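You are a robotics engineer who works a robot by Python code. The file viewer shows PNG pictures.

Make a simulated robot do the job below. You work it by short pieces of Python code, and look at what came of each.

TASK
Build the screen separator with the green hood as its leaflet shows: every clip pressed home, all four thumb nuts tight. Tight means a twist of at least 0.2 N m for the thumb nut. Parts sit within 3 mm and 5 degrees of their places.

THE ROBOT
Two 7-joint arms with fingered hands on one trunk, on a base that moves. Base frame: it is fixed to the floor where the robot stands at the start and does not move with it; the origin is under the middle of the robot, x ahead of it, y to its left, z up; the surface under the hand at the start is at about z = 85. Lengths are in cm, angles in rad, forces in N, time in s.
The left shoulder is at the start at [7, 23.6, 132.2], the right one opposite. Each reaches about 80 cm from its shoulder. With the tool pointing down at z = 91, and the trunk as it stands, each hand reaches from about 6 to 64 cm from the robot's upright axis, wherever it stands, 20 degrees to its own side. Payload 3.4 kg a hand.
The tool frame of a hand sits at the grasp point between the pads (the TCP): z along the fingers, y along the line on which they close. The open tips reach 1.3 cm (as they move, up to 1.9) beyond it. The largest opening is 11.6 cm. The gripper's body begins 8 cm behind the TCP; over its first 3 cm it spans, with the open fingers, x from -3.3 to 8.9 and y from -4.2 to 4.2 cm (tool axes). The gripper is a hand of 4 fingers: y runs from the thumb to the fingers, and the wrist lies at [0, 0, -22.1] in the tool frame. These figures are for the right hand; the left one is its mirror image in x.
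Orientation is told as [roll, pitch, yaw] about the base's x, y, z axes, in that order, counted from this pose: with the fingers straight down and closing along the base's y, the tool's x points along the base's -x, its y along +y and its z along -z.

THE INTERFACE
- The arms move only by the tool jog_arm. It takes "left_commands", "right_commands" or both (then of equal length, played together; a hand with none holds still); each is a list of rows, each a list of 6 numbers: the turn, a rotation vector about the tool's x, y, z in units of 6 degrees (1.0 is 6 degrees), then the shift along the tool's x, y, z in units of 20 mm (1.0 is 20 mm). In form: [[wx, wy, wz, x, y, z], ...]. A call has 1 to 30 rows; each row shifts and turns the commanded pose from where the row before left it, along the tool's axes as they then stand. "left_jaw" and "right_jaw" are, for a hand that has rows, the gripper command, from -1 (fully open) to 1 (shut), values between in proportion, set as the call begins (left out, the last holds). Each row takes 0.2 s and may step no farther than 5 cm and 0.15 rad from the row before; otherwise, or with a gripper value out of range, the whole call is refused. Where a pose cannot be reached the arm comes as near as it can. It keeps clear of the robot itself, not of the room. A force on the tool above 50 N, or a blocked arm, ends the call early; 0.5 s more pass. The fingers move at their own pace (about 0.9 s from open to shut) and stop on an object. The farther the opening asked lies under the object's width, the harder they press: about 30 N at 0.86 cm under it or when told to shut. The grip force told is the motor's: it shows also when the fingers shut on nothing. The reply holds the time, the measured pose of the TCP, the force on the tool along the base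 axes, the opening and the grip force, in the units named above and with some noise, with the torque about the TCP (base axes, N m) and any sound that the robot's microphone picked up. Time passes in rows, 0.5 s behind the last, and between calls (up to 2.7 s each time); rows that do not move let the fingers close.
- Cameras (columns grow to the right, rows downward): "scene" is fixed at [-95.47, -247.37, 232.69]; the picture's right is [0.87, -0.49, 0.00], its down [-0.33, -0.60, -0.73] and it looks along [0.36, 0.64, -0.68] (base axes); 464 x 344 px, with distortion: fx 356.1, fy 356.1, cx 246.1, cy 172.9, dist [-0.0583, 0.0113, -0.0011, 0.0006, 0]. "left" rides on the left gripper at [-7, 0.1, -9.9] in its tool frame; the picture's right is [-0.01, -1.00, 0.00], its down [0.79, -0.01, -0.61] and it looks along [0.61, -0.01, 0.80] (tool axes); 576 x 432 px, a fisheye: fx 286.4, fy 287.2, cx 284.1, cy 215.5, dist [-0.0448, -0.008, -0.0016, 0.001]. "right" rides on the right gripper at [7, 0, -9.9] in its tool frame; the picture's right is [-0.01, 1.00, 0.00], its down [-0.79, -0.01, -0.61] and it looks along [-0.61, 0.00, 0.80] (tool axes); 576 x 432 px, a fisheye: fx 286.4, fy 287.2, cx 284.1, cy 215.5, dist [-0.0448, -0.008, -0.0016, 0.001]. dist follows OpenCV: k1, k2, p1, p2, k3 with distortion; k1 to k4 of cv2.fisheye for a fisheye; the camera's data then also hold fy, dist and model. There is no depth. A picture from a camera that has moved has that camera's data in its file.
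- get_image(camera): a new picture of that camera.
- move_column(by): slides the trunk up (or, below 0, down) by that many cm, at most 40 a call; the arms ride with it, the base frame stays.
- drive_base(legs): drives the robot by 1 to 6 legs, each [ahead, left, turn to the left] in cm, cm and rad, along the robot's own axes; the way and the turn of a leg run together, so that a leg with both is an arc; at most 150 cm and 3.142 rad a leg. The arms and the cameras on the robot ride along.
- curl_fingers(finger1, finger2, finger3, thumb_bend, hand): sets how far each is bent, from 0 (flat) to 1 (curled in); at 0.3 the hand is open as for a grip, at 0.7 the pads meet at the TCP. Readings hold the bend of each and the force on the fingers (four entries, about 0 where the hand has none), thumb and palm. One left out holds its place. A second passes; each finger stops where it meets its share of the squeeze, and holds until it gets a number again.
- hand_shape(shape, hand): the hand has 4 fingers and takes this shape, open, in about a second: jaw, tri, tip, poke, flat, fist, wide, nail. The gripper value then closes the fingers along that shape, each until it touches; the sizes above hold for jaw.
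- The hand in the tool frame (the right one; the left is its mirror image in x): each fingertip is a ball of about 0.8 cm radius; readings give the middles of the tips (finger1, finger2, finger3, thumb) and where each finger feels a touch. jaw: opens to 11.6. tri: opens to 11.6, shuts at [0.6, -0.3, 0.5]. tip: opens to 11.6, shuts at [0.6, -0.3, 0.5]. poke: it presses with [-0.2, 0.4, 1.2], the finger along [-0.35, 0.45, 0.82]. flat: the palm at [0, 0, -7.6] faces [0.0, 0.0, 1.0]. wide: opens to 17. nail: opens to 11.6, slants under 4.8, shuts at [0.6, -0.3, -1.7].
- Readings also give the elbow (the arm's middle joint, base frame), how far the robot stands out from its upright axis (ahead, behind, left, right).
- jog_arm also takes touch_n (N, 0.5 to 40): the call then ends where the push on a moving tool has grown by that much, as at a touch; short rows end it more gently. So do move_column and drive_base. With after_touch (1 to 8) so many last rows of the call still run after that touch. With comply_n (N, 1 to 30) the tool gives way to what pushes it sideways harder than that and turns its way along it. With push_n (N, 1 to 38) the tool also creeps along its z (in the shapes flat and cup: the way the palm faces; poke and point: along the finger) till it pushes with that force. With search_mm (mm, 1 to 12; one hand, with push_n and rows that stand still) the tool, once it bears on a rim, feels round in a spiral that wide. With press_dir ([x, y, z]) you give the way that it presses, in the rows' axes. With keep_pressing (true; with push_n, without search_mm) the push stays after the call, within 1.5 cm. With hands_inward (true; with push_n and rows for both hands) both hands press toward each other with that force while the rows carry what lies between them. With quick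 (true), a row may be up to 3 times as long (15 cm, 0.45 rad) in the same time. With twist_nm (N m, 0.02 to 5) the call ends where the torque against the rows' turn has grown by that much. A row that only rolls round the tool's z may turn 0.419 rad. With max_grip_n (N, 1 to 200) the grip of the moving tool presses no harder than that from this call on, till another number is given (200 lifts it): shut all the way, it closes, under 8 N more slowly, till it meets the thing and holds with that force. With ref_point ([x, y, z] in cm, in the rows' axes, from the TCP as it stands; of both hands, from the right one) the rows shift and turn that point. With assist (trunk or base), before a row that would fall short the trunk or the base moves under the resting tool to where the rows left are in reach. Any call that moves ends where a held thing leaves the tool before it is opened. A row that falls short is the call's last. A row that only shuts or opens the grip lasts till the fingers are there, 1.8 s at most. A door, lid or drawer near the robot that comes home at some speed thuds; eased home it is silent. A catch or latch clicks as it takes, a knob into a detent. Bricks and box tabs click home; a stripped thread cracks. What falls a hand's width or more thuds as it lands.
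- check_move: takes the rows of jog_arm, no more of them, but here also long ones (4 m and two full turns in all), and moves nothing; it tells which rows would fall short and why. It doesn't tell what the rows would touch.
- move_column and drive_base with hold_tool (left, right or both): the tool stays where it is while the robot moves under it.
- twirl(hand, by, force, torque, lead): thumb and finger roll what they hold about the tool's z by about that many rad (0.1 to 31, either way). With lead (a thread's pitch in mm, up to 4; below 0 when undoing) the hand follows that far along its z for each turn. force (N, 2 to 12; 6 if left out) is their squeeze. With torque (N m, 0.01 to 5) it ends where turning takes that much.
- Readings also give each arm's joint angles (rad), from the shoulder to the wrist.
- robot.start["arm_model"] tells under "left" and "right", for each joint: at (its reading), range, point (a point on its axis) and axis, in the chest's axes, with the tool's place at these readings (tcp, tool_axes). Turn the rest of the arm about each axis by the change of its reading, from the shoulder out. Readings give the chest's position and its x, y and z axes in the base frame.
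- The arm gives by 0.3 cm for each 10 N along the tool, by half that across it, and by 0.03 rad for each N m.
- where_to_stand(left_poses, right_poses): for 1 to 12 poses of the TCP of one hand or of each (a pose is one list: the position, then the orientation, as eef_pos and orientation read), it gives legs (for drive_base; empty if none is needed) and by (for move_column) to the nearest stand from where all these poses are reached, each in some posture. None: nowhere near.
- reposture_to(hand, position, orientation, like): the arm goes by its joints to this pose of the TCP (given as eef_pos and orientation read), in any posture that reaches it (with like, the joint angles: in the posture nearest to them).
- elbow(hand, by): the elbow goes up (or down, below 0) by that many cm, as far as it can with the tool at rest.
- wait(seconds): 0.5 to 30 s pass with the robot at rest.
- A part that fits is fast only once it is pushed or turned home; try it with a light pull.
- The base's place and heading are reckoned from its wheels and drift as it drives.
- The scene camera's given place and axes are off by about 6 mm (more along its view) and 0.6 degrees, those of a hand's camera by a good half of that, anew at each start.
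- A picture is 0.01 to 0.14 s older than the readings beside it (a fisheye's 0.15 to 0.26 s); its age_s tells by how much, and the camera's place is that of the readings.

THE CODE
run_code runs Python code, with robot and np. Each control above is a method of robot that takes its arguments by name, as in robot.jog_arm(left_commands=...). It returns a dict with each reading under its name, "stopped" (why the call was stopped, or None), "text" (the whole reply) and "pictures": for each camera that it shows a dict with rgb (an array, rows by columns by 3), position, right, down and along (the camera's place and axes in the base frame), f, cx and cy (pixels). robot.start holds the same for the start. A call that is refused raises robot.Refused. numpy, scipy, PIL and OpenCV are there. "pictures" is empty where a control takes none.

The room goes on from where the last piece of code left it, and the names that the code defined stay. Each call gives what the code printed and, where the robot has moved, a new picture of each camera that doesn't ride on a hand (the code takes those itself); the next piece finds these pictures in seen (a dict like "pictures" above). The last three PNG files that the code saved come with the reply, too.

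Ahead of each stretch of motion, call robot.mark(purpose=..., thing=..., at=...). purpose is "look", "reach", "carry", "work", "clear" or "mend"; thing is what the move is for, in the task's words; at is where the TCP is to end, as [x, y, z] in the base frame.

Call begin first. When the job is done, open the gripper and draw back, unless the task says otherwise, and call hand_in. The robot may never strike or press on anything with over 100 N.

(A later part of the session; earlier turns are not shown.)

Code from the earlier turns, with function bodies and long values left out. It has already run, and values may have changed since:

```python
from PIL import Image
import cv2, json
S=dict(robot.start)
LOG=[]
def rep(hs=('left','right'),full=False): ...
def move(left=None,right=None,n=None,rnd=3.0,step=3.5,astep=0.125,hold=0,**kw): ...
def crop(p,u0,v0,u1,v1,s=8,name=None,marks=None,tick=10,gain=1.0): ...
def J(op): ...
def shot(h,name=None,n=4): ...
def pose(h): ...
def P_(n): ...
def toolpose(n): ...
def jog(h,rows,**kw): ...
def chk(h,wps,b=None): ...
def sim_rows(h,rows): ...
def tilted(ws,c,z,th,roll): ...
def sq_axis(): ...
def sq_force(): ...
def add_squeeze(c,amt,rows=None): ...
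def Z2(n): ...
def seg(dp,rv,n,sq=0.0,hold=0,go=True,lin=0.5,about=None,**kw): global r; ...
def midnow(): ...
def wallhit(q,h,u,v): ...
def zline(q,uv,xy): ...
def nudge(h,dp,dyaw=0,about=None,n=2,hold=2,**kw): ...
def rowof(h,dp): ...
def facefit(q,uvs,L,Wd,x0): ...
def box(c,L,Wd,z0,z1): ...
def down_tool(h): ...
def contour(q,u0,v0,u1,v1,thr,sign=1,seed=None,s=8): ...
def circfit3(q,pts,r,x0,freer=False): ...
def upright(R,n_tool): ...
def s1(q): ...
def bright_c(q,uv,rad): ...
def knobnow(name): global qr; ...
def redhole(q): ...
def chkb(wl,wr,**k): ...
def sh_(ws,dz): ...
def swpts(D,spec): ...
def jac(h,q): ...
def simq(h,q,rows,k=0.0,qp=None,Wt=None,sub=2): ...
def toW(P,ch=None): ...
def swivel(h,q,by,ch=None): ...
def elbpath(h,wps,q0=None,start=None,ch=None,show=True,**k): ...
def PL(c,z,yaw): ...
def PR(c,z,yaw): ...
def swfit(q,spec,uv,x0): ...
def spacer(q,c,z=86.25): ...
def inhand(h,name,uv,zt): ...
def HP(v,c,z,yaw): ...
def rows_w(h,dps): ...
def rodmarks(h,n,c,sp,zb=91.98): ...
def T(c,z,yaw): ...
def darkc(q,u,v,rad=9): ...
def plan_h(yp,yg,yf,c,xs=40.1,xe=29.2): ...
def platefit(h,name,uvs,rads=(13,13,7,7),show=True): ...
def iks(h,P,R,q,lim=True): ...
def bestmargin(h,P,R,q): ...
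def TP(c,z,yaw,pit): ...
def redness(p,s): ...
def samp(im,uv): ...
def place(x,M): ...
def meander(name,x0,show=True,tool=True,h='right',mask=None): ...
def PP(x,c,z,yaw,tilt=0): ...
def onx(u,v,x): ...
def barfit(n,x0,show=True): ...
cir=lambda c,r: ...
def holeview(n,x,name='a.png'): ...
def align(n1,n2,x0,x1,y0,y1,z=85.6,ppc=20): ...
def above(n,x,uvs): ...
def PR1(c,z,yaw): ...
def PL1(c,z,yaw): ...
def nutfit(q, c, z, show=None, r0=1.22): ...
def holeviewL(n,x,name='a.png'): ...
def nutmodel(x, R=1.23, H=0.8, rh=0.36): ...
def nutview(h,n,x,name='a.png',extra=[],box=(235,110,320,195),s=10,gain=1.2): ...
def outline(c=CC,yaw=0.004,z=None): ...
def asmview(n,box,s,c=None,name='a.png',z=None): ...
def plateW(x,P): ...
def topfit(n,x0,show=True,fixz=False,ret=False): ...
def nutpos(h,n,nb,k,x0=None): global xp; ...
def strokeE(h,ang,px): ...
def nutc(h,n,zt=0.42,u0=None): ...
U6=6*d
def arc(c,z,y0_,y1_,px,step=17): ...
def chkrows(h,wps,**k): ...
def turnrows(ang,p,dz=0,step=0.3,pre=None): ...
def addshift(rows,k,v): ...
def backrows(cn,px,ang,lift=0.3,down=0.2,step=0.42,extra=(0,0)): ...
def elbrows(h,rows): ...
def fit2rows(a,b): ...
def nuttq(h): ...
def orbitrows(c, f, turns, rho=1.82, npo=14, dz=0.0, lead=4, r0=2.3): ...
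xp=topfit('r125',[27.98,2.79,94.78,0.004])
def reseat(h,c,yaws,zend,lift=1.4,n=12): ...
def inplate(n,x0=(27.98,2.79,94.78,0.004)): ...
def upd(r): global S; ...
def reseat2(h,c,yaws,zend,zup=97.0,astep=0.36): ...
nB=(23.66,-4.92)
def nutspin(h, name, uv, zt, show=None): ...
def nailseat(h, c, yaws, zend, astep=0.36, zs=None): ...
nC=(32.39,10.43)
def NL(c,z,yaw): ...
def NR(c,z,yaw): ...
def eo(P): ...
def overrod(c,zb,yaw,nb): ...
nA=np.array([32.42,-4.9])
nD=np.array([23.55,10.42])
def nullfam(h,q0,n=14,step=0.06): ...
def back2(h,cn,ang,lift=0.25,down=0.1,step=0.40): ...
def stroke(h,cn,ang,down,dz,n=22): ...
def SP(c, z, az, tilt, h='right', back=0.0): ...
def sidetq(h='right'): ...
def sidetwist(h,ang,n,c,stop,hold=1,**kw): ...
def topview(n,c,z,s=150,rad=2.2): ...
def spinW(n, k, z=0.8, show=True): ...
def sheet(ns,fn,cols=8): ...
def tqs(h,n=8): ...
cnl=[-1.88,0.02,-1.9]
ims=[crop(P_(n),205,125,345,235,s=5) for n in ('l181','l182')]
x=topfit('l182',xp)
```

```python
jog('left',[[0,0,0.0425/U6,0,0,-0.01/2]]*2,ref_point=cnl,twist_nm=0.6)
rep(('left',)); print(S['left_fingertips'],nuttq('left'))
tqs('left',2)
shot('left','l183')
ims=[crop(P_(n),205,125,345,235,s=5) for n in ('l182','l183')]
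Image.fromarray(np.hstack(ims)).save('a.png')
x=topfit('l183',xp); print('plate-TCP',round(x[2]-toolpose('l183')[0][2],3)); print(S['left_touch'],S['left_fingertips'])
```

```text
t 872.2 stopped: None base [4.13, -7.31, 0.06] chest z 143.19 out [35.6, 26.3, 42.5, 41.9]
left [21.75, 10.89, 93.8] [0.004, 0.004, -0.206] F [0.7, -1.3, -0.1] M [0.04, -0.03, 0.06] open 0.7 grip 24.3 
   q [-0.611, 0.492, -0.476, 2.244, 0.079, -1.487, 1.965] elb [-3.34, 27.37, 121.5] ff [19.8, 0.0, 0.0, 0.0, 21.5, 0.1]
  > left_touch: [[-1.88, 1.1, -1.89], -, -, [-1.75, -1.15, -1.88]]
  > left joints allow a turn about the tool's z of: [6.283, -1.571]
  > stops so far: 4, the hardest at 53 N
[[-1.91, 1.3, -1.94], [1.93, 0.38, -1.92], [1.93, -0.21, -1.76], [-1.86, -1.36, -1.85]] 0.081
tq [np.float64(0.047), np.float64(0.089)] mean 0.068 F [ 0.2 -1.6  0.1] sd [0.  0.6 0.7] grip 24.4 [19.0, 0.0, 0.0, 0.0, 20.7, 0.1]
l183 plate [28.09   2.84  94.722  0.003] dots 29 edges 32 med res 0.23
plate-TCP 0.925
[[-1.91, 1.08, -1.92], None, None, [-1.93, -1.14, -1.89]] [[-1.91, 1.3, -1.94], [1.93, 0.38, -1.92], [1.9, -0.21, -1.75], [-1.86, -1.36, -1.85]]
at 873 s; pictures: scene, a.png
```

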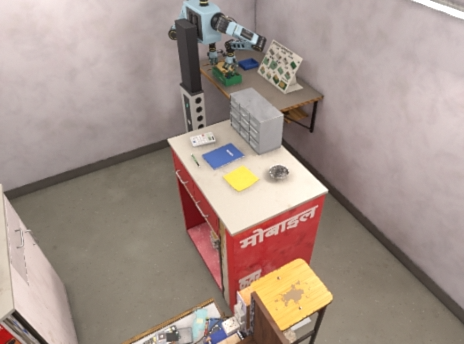

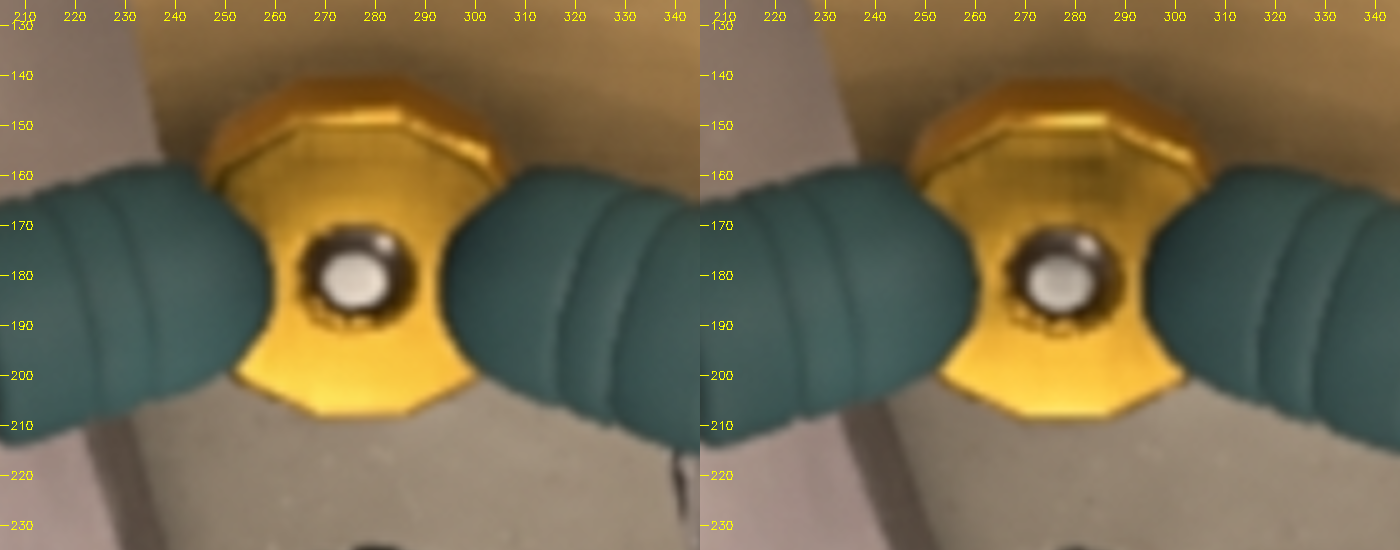

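```python
jog('left',[[0,0,0,0,0,-0.11/2],[0.]*6])
rep(('left',)); print(S['left_fingertips'],nuttq('left'))
shot('left','l184'); x=topfit('l184',xp); print('plate-TCP',round(x[2]-toolpose('l184')[0][2],3))
if S['left_gripper_force']>20:
    jog('left',[[0,0,0.035/U6,0,0,0]]*2,ref_point=cnl,twist_nm=0.6)
    rep(('left',)); print(S['left_fingertips'],nuttq('left'))
    tqs('left',2)
shot('left','l185')
ims=[crop(P_(n),215,125,335,235,s=4.5) for n in ('l183','l184','l185')]
Image.fromarray(np.hstack(ims)).save('a.png')
x=topfit('l185',xp); print('plate-TCP',round(x[2]-toolpose('l185')[0][2],3)); print(S['left_touch'],S['left_fingertips'])
```

```text
t 873.8 stopped: None base [4.13, -7.31, 0.06] chest z 143.19 out [35.6, 26.3, 42.5, 41.9]
left [21.75, 10.89, 93.81] [0.004, 0.006, -0.21] F [0.0, -2.1, -0.3] M [0.0, 0.04, 0.06] open 0.7 grip 24.5 
   q [-0.611, 0.492, -0.476, 2.244, 0.08, -1.489, 1.965] elb [-3.34, 27.37, 121.5] ff [19.0, 0.1, 0.0, 0.1, 21.1, 0.1]
  > left_touch: [[-1.92, 1.11, -1.93], -, -, [-1.82, -1.23, -1.9]]
  > left joints allow a turn about the tool's z of: [6.283, -1.571]
  > stops so far: 4, the hardest at 53 N
[[-1.91, 1.3, -1.94], [1.93, 0.38, -1.92], [1.9, -0.21, -1.75], [-1.86, -1.36, -1.85]] 0.098
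l184 plate [28.075  2.845 94.733  0.002] dots 29 edges 33 med res 0.24
plate-TCP 0.928
t 874.7 stopped: None base [4.13, -7.31, 0.06] chest z 143.1 out [35.6, 26.3, 43.1, 41.9]
left [21.77, 11.1, 93.86] [0.004, 0.005, -0.274] F [1.2, -2.2, 0.4] M [0.02, 0.09, 0.14] open 0.7 grip 24.2 
   q [-0.602, 0.517, -0.487, 2.248, 0.093, -1.485, 1.918] elb [-2.86, 28.42, 121.66] ff [20.0, 0.1, 0.1, 0.0, 22.7, 0.0]
  > left_touch: [[-1.91, 1.12, -2.0], -, -, [-1.75, -1.25, -1.9]]
  > left joints allow a turn about the tool's z of: [6.283, -1.745]
  > stops so far: 4, the hardest at 53 N
[[-1.91, 1.3, -1.94], [1.93, 0.38, -1.92], [1.9, -0.21, -1.75], [-1.88, -1.34, -1.87]] 0.173
tq [np.float64(0.175), np.float64(0.178)] mean 0.176 F [ 0.6 -2.5 -1. ] sd [0.7 0.4 0.1] grip 24.7 [20.1, 0.0, 0.0, 0.0, 22.5, 0.0]
l185 plate [28.091  2.825 94.646  0.002] dots 26 edges 35 med res 0.24
plate-TCP 0.904
[[-1.89, 1.11, -1.94], None, None, [-1.76, -1.25, -1.87]] [[-1.91, 1.3, -1.94], [1.93, 0.38, -1.92], [1.9, -0.21, -1.75], [-1.88, -1.34, -1.87]]
at 876 s; pictures: scene, a.png
```

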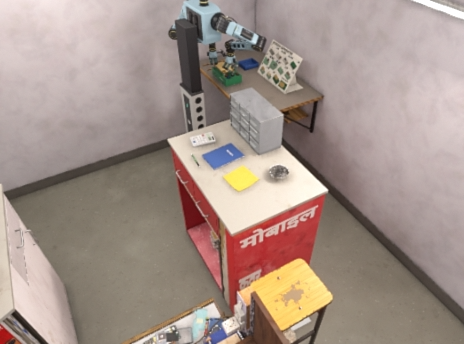

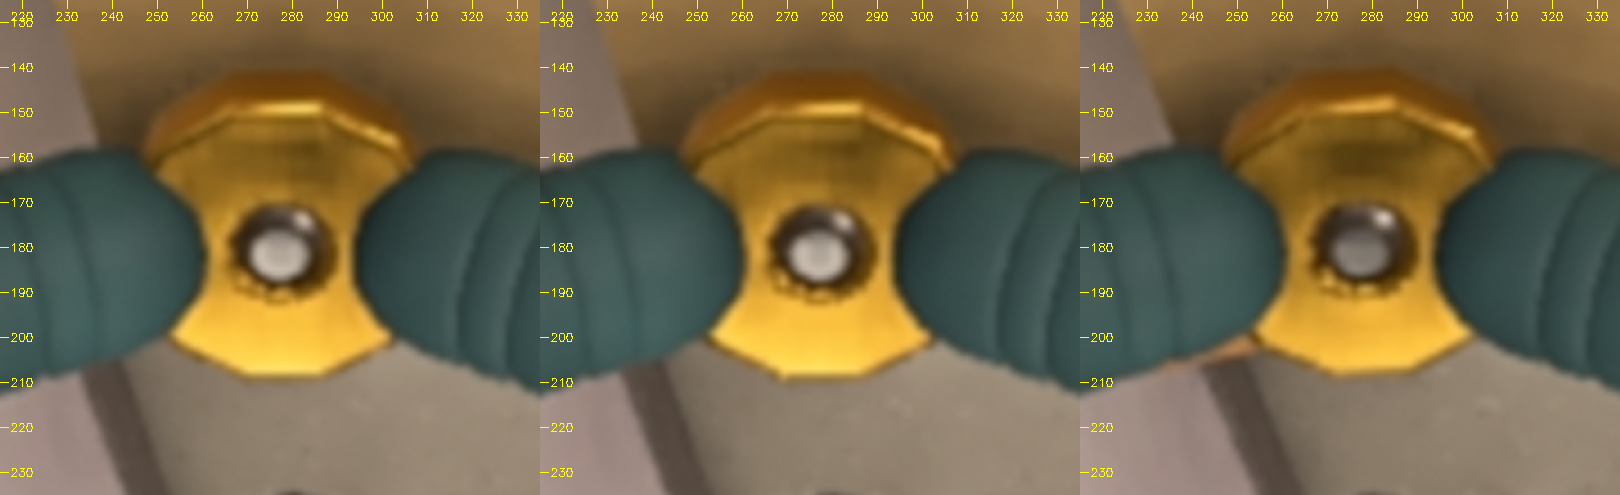

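```python
jog('left',[[0,0,0.045/U6,0,0,0.01/2]],ref_point=cnl,twist_nm=0.5)
rep(('left',)); print(S['left_fingertips'],nuttq('left'))
tqs('left',2)
shot('left','l186')
ims=[crop(P_(n),205,125,345,235,s=5) for n in ('l185','l186')]
Image.fromarray(np.hstack(ims)).save('a.png')
x=topfit('l186',xp); print('plate-TCP',round(x[2]-toolpose('l186')[0][2],3)); print(S['left_touch'],S['left_fingertips'])
```

```text
t 876.3 stopped: None base [4.13, -7.31, 0.06] chest z 143.1 out [35.6, 26.3, 43.5, 41.9]
left [21.92, 11.15, 93.75] [0.003, 0.001, -0.318] F [-0.4, -3.0, -0.5] M [0.06, 0.06, 0.22] open 0.7 grip 23.8 
   q [-0.597, 0.532, -0.494, 2.25, 0.099, -1.477, 1.887] elb [-2.91, 28.89, 121.8] ff [21.3, 0.0, 0.1, 0.0, 23.6, 0.0]
  > left_touch: [[-1.95, 1.24, -1.85], -, -, [-1.81, -1.24, -1.9]]
  > left joints allow a turn about the tool's z of: [6.109, -1.745]
  > stops so far: 4, the hardest at 53 N
[[-1.91, 1.3, -1.94], [1.93, 0.38, -1.92], [1.9, -0.21, -1.75], [-1.88, -1.34, -1.87]] 0.275
tq [np.float64(0.259), np.float64(0.241)] mean 0.250 F [ 0.6 -1.6 -0.8] sd [0.  0.2 0.2] grip 24.3 [21.6, 0.1, 0.0, 0.0, 23.1, 0.0]
l186 plate [28.117  2.829 94.599  0.003] dots 26 edges 35 med res 0.2
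plate-TCP 0.901
[[-1.86, 1.17, -1.86], None, None, [-1.84, -1.18, -1.87]] [[-1.91, 1.3, -1.94], [1.93, 0.38, -1.92], [1.9, -0.21, -1.75], [-1.88, -1.34, -1.87]]
at 877 s; pictures: scene, a.png
```

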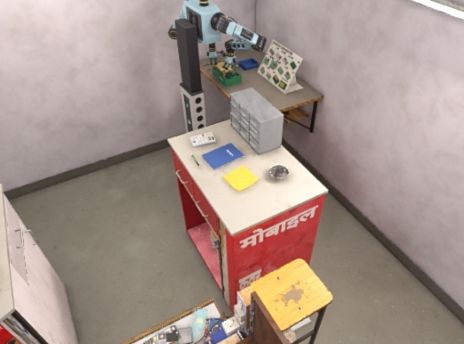

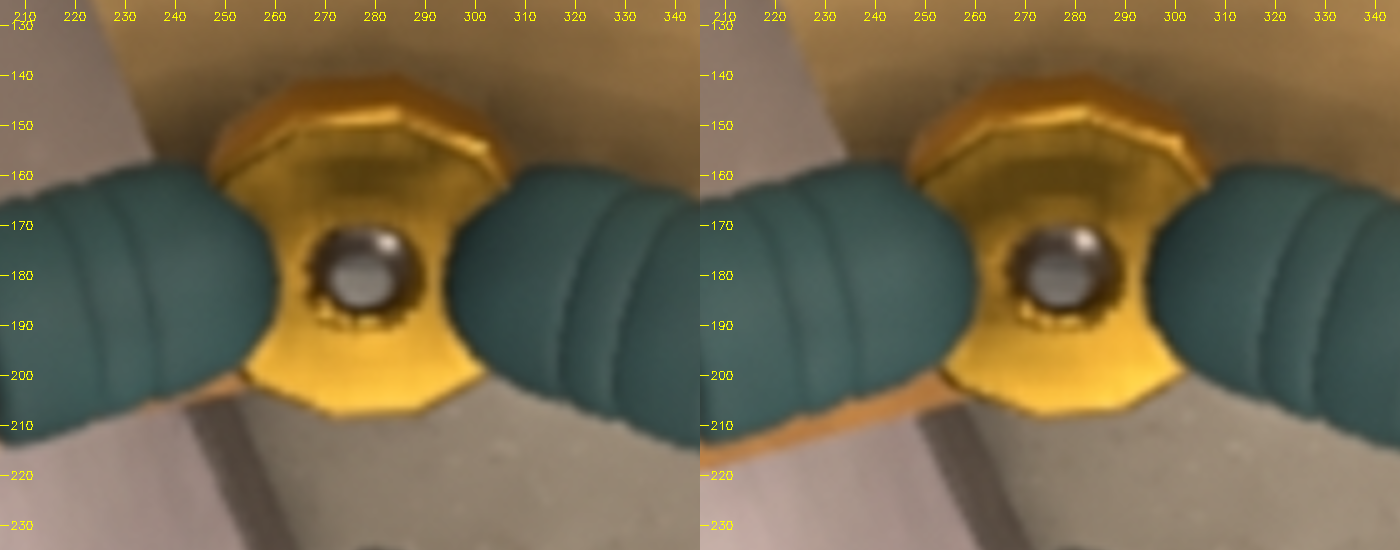

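```python
p,R=pose('left')
wl=[T((p[0],p[1]),98.5,-18)]
wl2=[T((23,14,),103,-15),T((25,19),107,-10)]
wr2=[T((26,-15),103,-60),T((28,-20),107,-45)]
print(chk('left',wl+wl2)); print(chk('right',wr2))
print(elbpath('left',wl+wl2))
```

```text
row 4, 5, 6, 7 (row 4: joint 4 at its end (1 is at the shoulder); short by 2.0 cm and 0.017 rad; the last pose is in reach with the trunk moved by -3
OK
  elbow max y 31.6 end [ -2.5  31.6 123.4] q [-0.64  0.61  0.01  2.62  0.5  -1.85  1.87] margin -0.11 j4
(array([-0.63994407,  0.60712709,  0.00723309,  2.61900691,  0.49998521, -1.84760276,  1.87331383]), array([[ -2.81063796,  28.69897164, 121.68034247],
       [ -2.93417257,  28.92535868, 121.87949951],
       [ -3.01432503,  29.33066858, 122.16455966],
       [ -3.01341937,  29.98388153, 122.57066446],
       [ -2.92030903,  30.66862246, 122.97123551],
       [ -2.81924455,  31.23954186, 123.3153091 ],
       [ -2.66307775,  31.54376517, 123.44501947],
       [ -2.5402642 ,  31.63956994, 123.44242157]]))
at 877 s; pictures: scene
```

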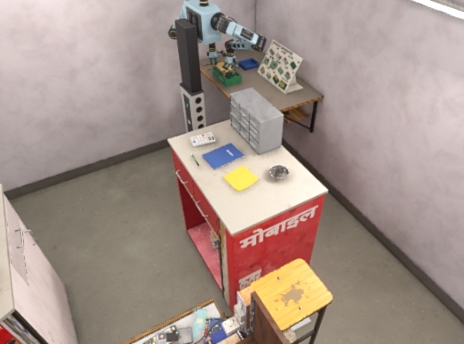

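```python
wl=[T((p[0]+0.2,p[1]),98.0,-18)]
wl2=[T((27,15),101.5,-10),T((35,21),105,10)]
print(chk('left',wl+wl2)); _=elbpath('left',wl+wl2)
```

```text
OK
  elbow max y 29.2 end [  6.3  27.7 118.2] q [-0.21  0.43 -0.05  2.26  0.44 -1.96  2.01] margin 0.04 j6
at 877 s; pictures: scene
```

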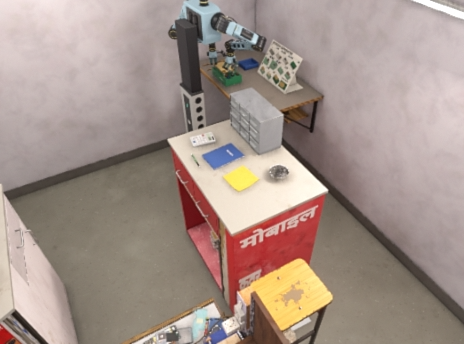

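```python
robot.mark(purpose='clear',thing='thumb nut',at=[35,21,105])
jog('left',[[0,0,0,0,0,-0.08/2],[0,0,0,0,0,-0.3/2],[0,0,0,0,0,-1.4/2],[0,0,0,0,0,-2.4/2]],left_jaw=J(3.4),max_grip_n=20)
rep(('left',))
if S['stopped'] is None or 'left the tool' in str(S['stopped']):
    if pose('left')[0][2]>97:
        move(left=wl2,right=wr2,left_jaw=-1,right_jaw=-1,hold=2)
rep()
shot('left','l187'); shot('right','r225')
Image.fromarray(cv2.resize(P_('l187')['rgb'],None,fx=2,fy=2,interpolation=cv2.INTER_CUBIC)).save('a.png')
Image.fromarray(cv2.resize(P_('r225')['rgb'],None,fx=2,fy=2,interpolation=cv2.INTER_CUBIC)).save('b.png')
x=topfit('l187',xp); x=topfit('r225',xp)
```

```text
t 879.6 stopped: None base [4.13, -7.31, 0.06] chest z 143.16 out [35.6, 26.3, 44.1, 41.9]
left [21.97, 11.43, 97.98] [0.001, -0.004, -0.326] F [0.2, -1.1, 0.1] M [0.01, 0.05, 0.01] open 3.32 grip 0.0 
   q [-0.614, 0.552, -0.461, 2.395, 0.124, -1.595, 1.883] elb [-2.67, 29.13, 122.09] ff [0.0, 0.0, 0.0, 0.1, 0.1, 0.0]
  > left joints allow a turn about the tool's z of: [6.109, -1.745]
  > stops so far: 4, the hardest at 53 N
t 881.7 stopped: None base [4.13, -7.31, 0.06] chest z 143.16 out [42.1, 26.3, 42.0, 49.8]
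left [34.87, 20.76, 105.02] [-0.004, 0.009, 0.169] F [-0.6, -0.5, -0.5] M [-0.01, -0.02, 0.02] open 11.59 grip 0.1 
   q [-0.208, 0.447, -0.07, 2.253, 0.461, -1.958, 2.039] elb [6.43, 28.19, 118.19] ff [0.0, 0.0, 0.1, 0.0, 0.1, 0.1]
right [28.02, -19.75, 106.97] [-0.003, 0.002, -0.788] F [-0.6, -0.3, 0.4] M [-0.01, 0.01, 0.02] open 11.55 grip 0.2 
   q [1.408, 0.859, -2.077, 2.513, -2.155, 1.309, -2.103] elb [32.92, -48.57, 138.31] ff [0.1, 0.0, 0.0, 0.1, 0.1, 0.1]
  > left joints allow a turn about the tool's z of: [5.585, -1.047]
  > right joints allow a turn about the tool's z of: [0.0, 0.0]
  > stops so far: 4, the hardest at 53 N
l187 plate [ 34.167  11.104 111.154  -0.033] dots 0 edges 23 med res 0.19
r225 plate [ 22.018  -2.567 107.45    0.023] dots 0 edges 15 med res 0.17
at 882 s; pictures: scene, a.png, b.png
```

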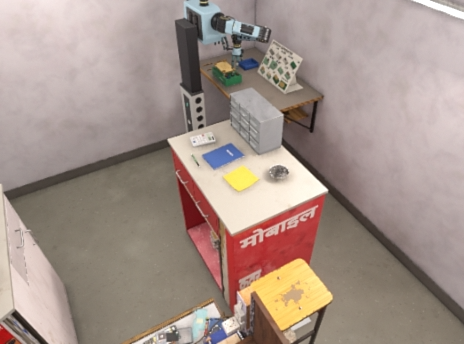

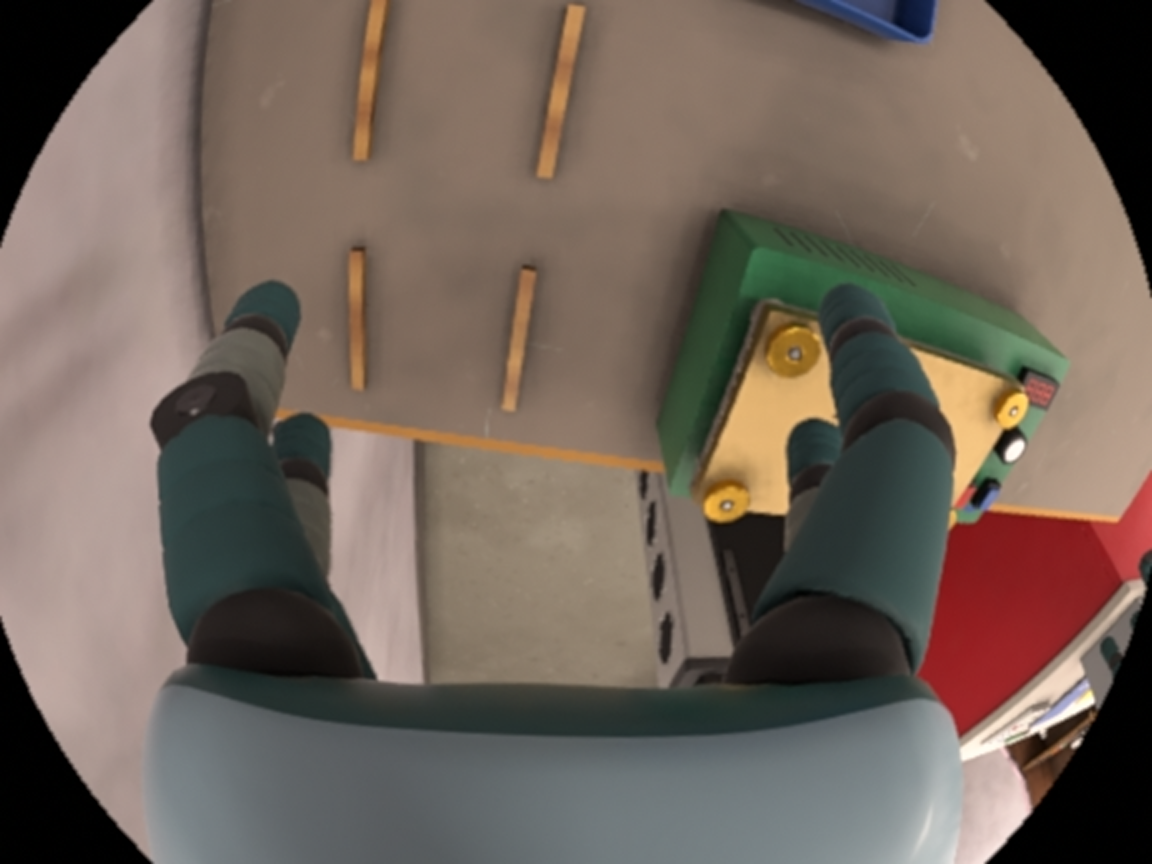

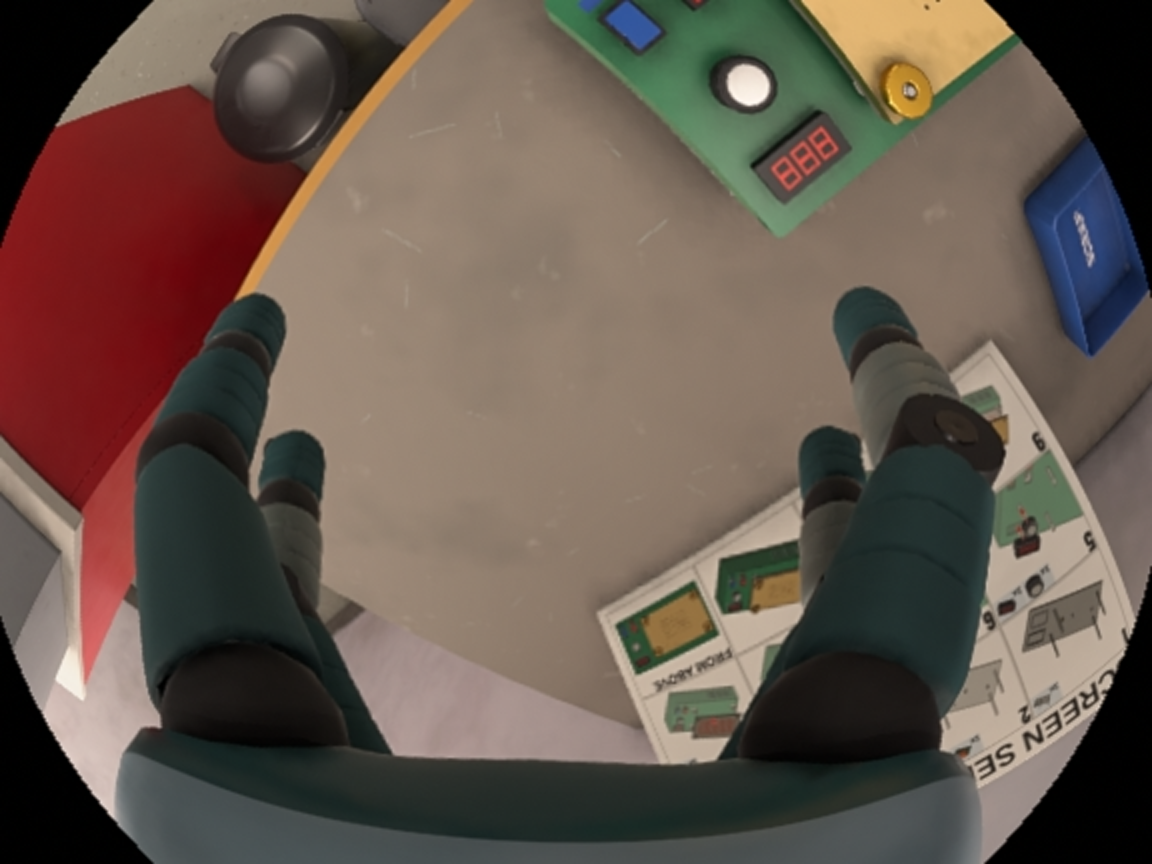

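```python
O=np.array([[-5.6,-8.92,0],[5.6,-8.92,0],[5.6,8.92,0],[-5.6,8.92,0],[-5.6,-8.92,0]]); O=np.vstack([np.linspace(O[i],O[i+1],12) for i in range(4)])
mk=[plateW(xp,O)]+[np.r_[c,95.75] for c in (nA,nB,nC,nD)]
a=crop(P_('l187'),320,90,550,280,s=4.5,marks=mk,tick=0); b=crop(P_('r225'),260,0,490,190,s=4.5,marks=mk,tick=0)
Image.fromarray(np.hstack([a,b])).save('a.png')
sc=seen['scene']['rgb']; Image.fromarray(cv2.resize(sc[20:120,185:325],None,fx=7,fy=7,interpolation=cv2.INTER_CUBIC)).save('b.png')
print([ (L['time'],l) for L in LOG for l in L['text'].split('\n') if 'heard' in l]); print(S['stops so far'])
```

```text
[(41.7, 'heard: snap'), (95.0, 'heard: snap'), (232.7, 'heard: snap'), (254.6, 'heard: snap'), (279.1, 'heard: snap'), (299.4, 'heard: snap')]
4, the hardest at 53 N
at 882 s; pictures: b.png
```

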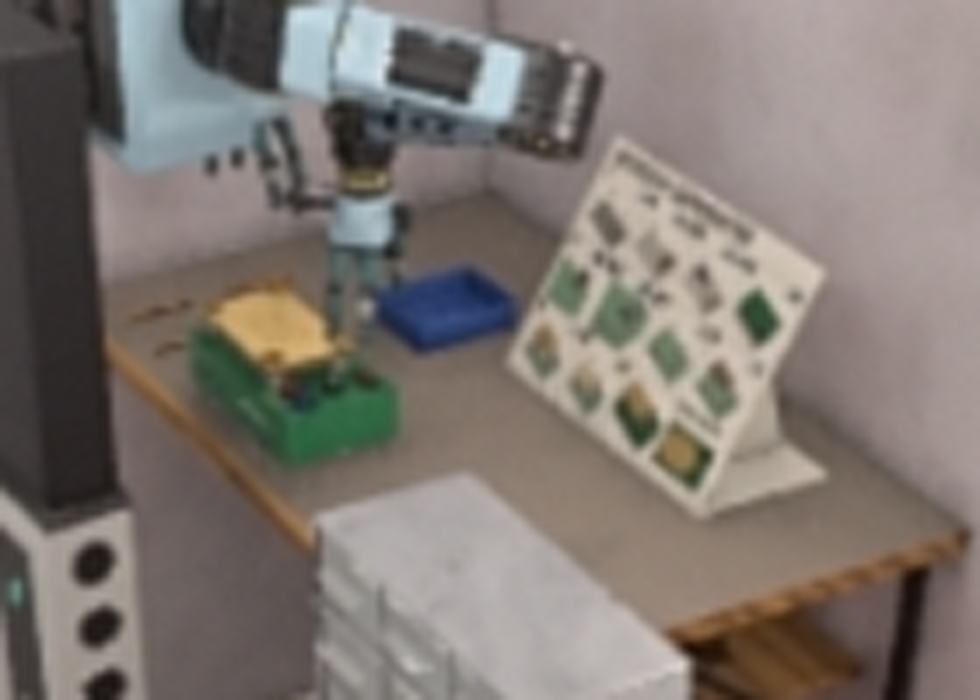

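View a.png

```text
The path a.png is not an absolute path, it should start with `/`. Maybe you meant /a.png?
```

```python
Image.fromarray(np.hstack([a,b])).resize((1600,661)).save('final.png')
```

```text
at 882 s; pictures: final.png
```

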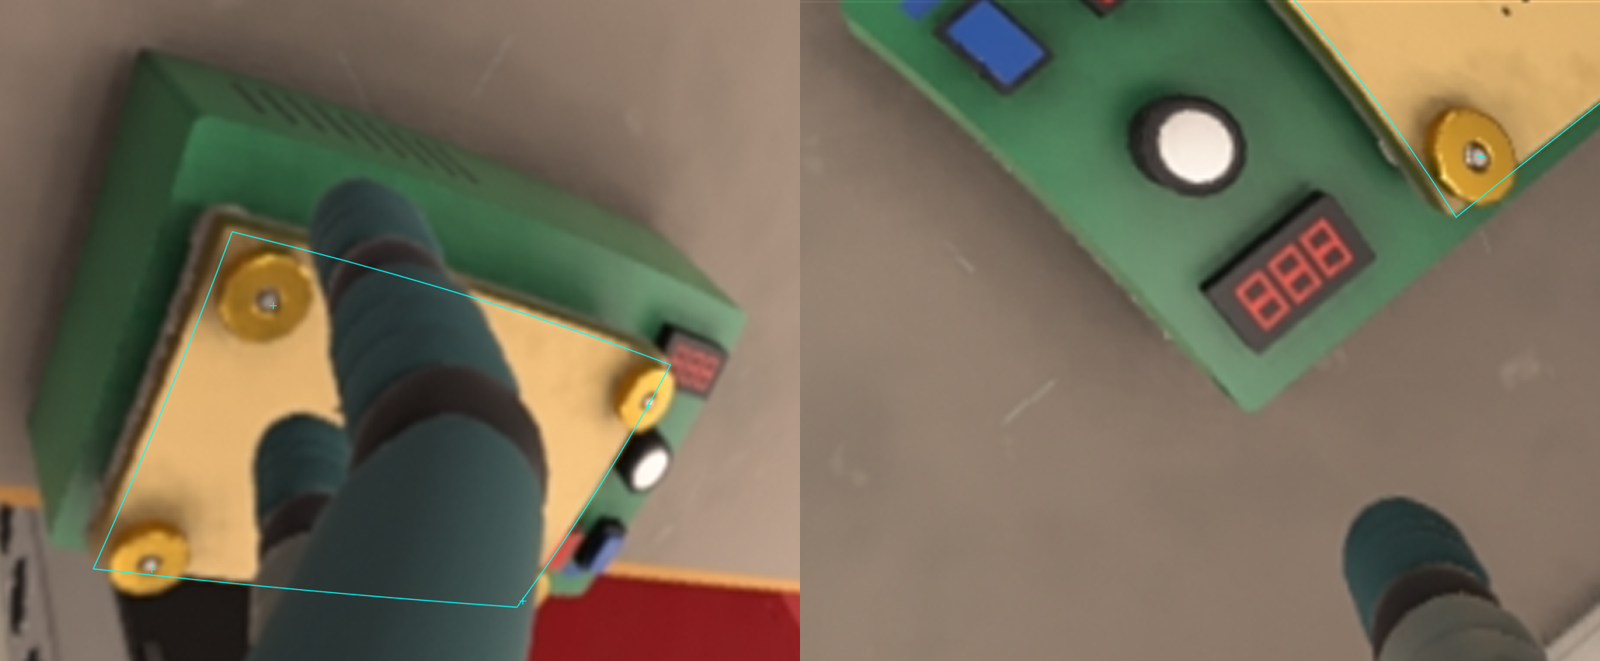

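Request:
hand_in()

```text
Handed in.
```

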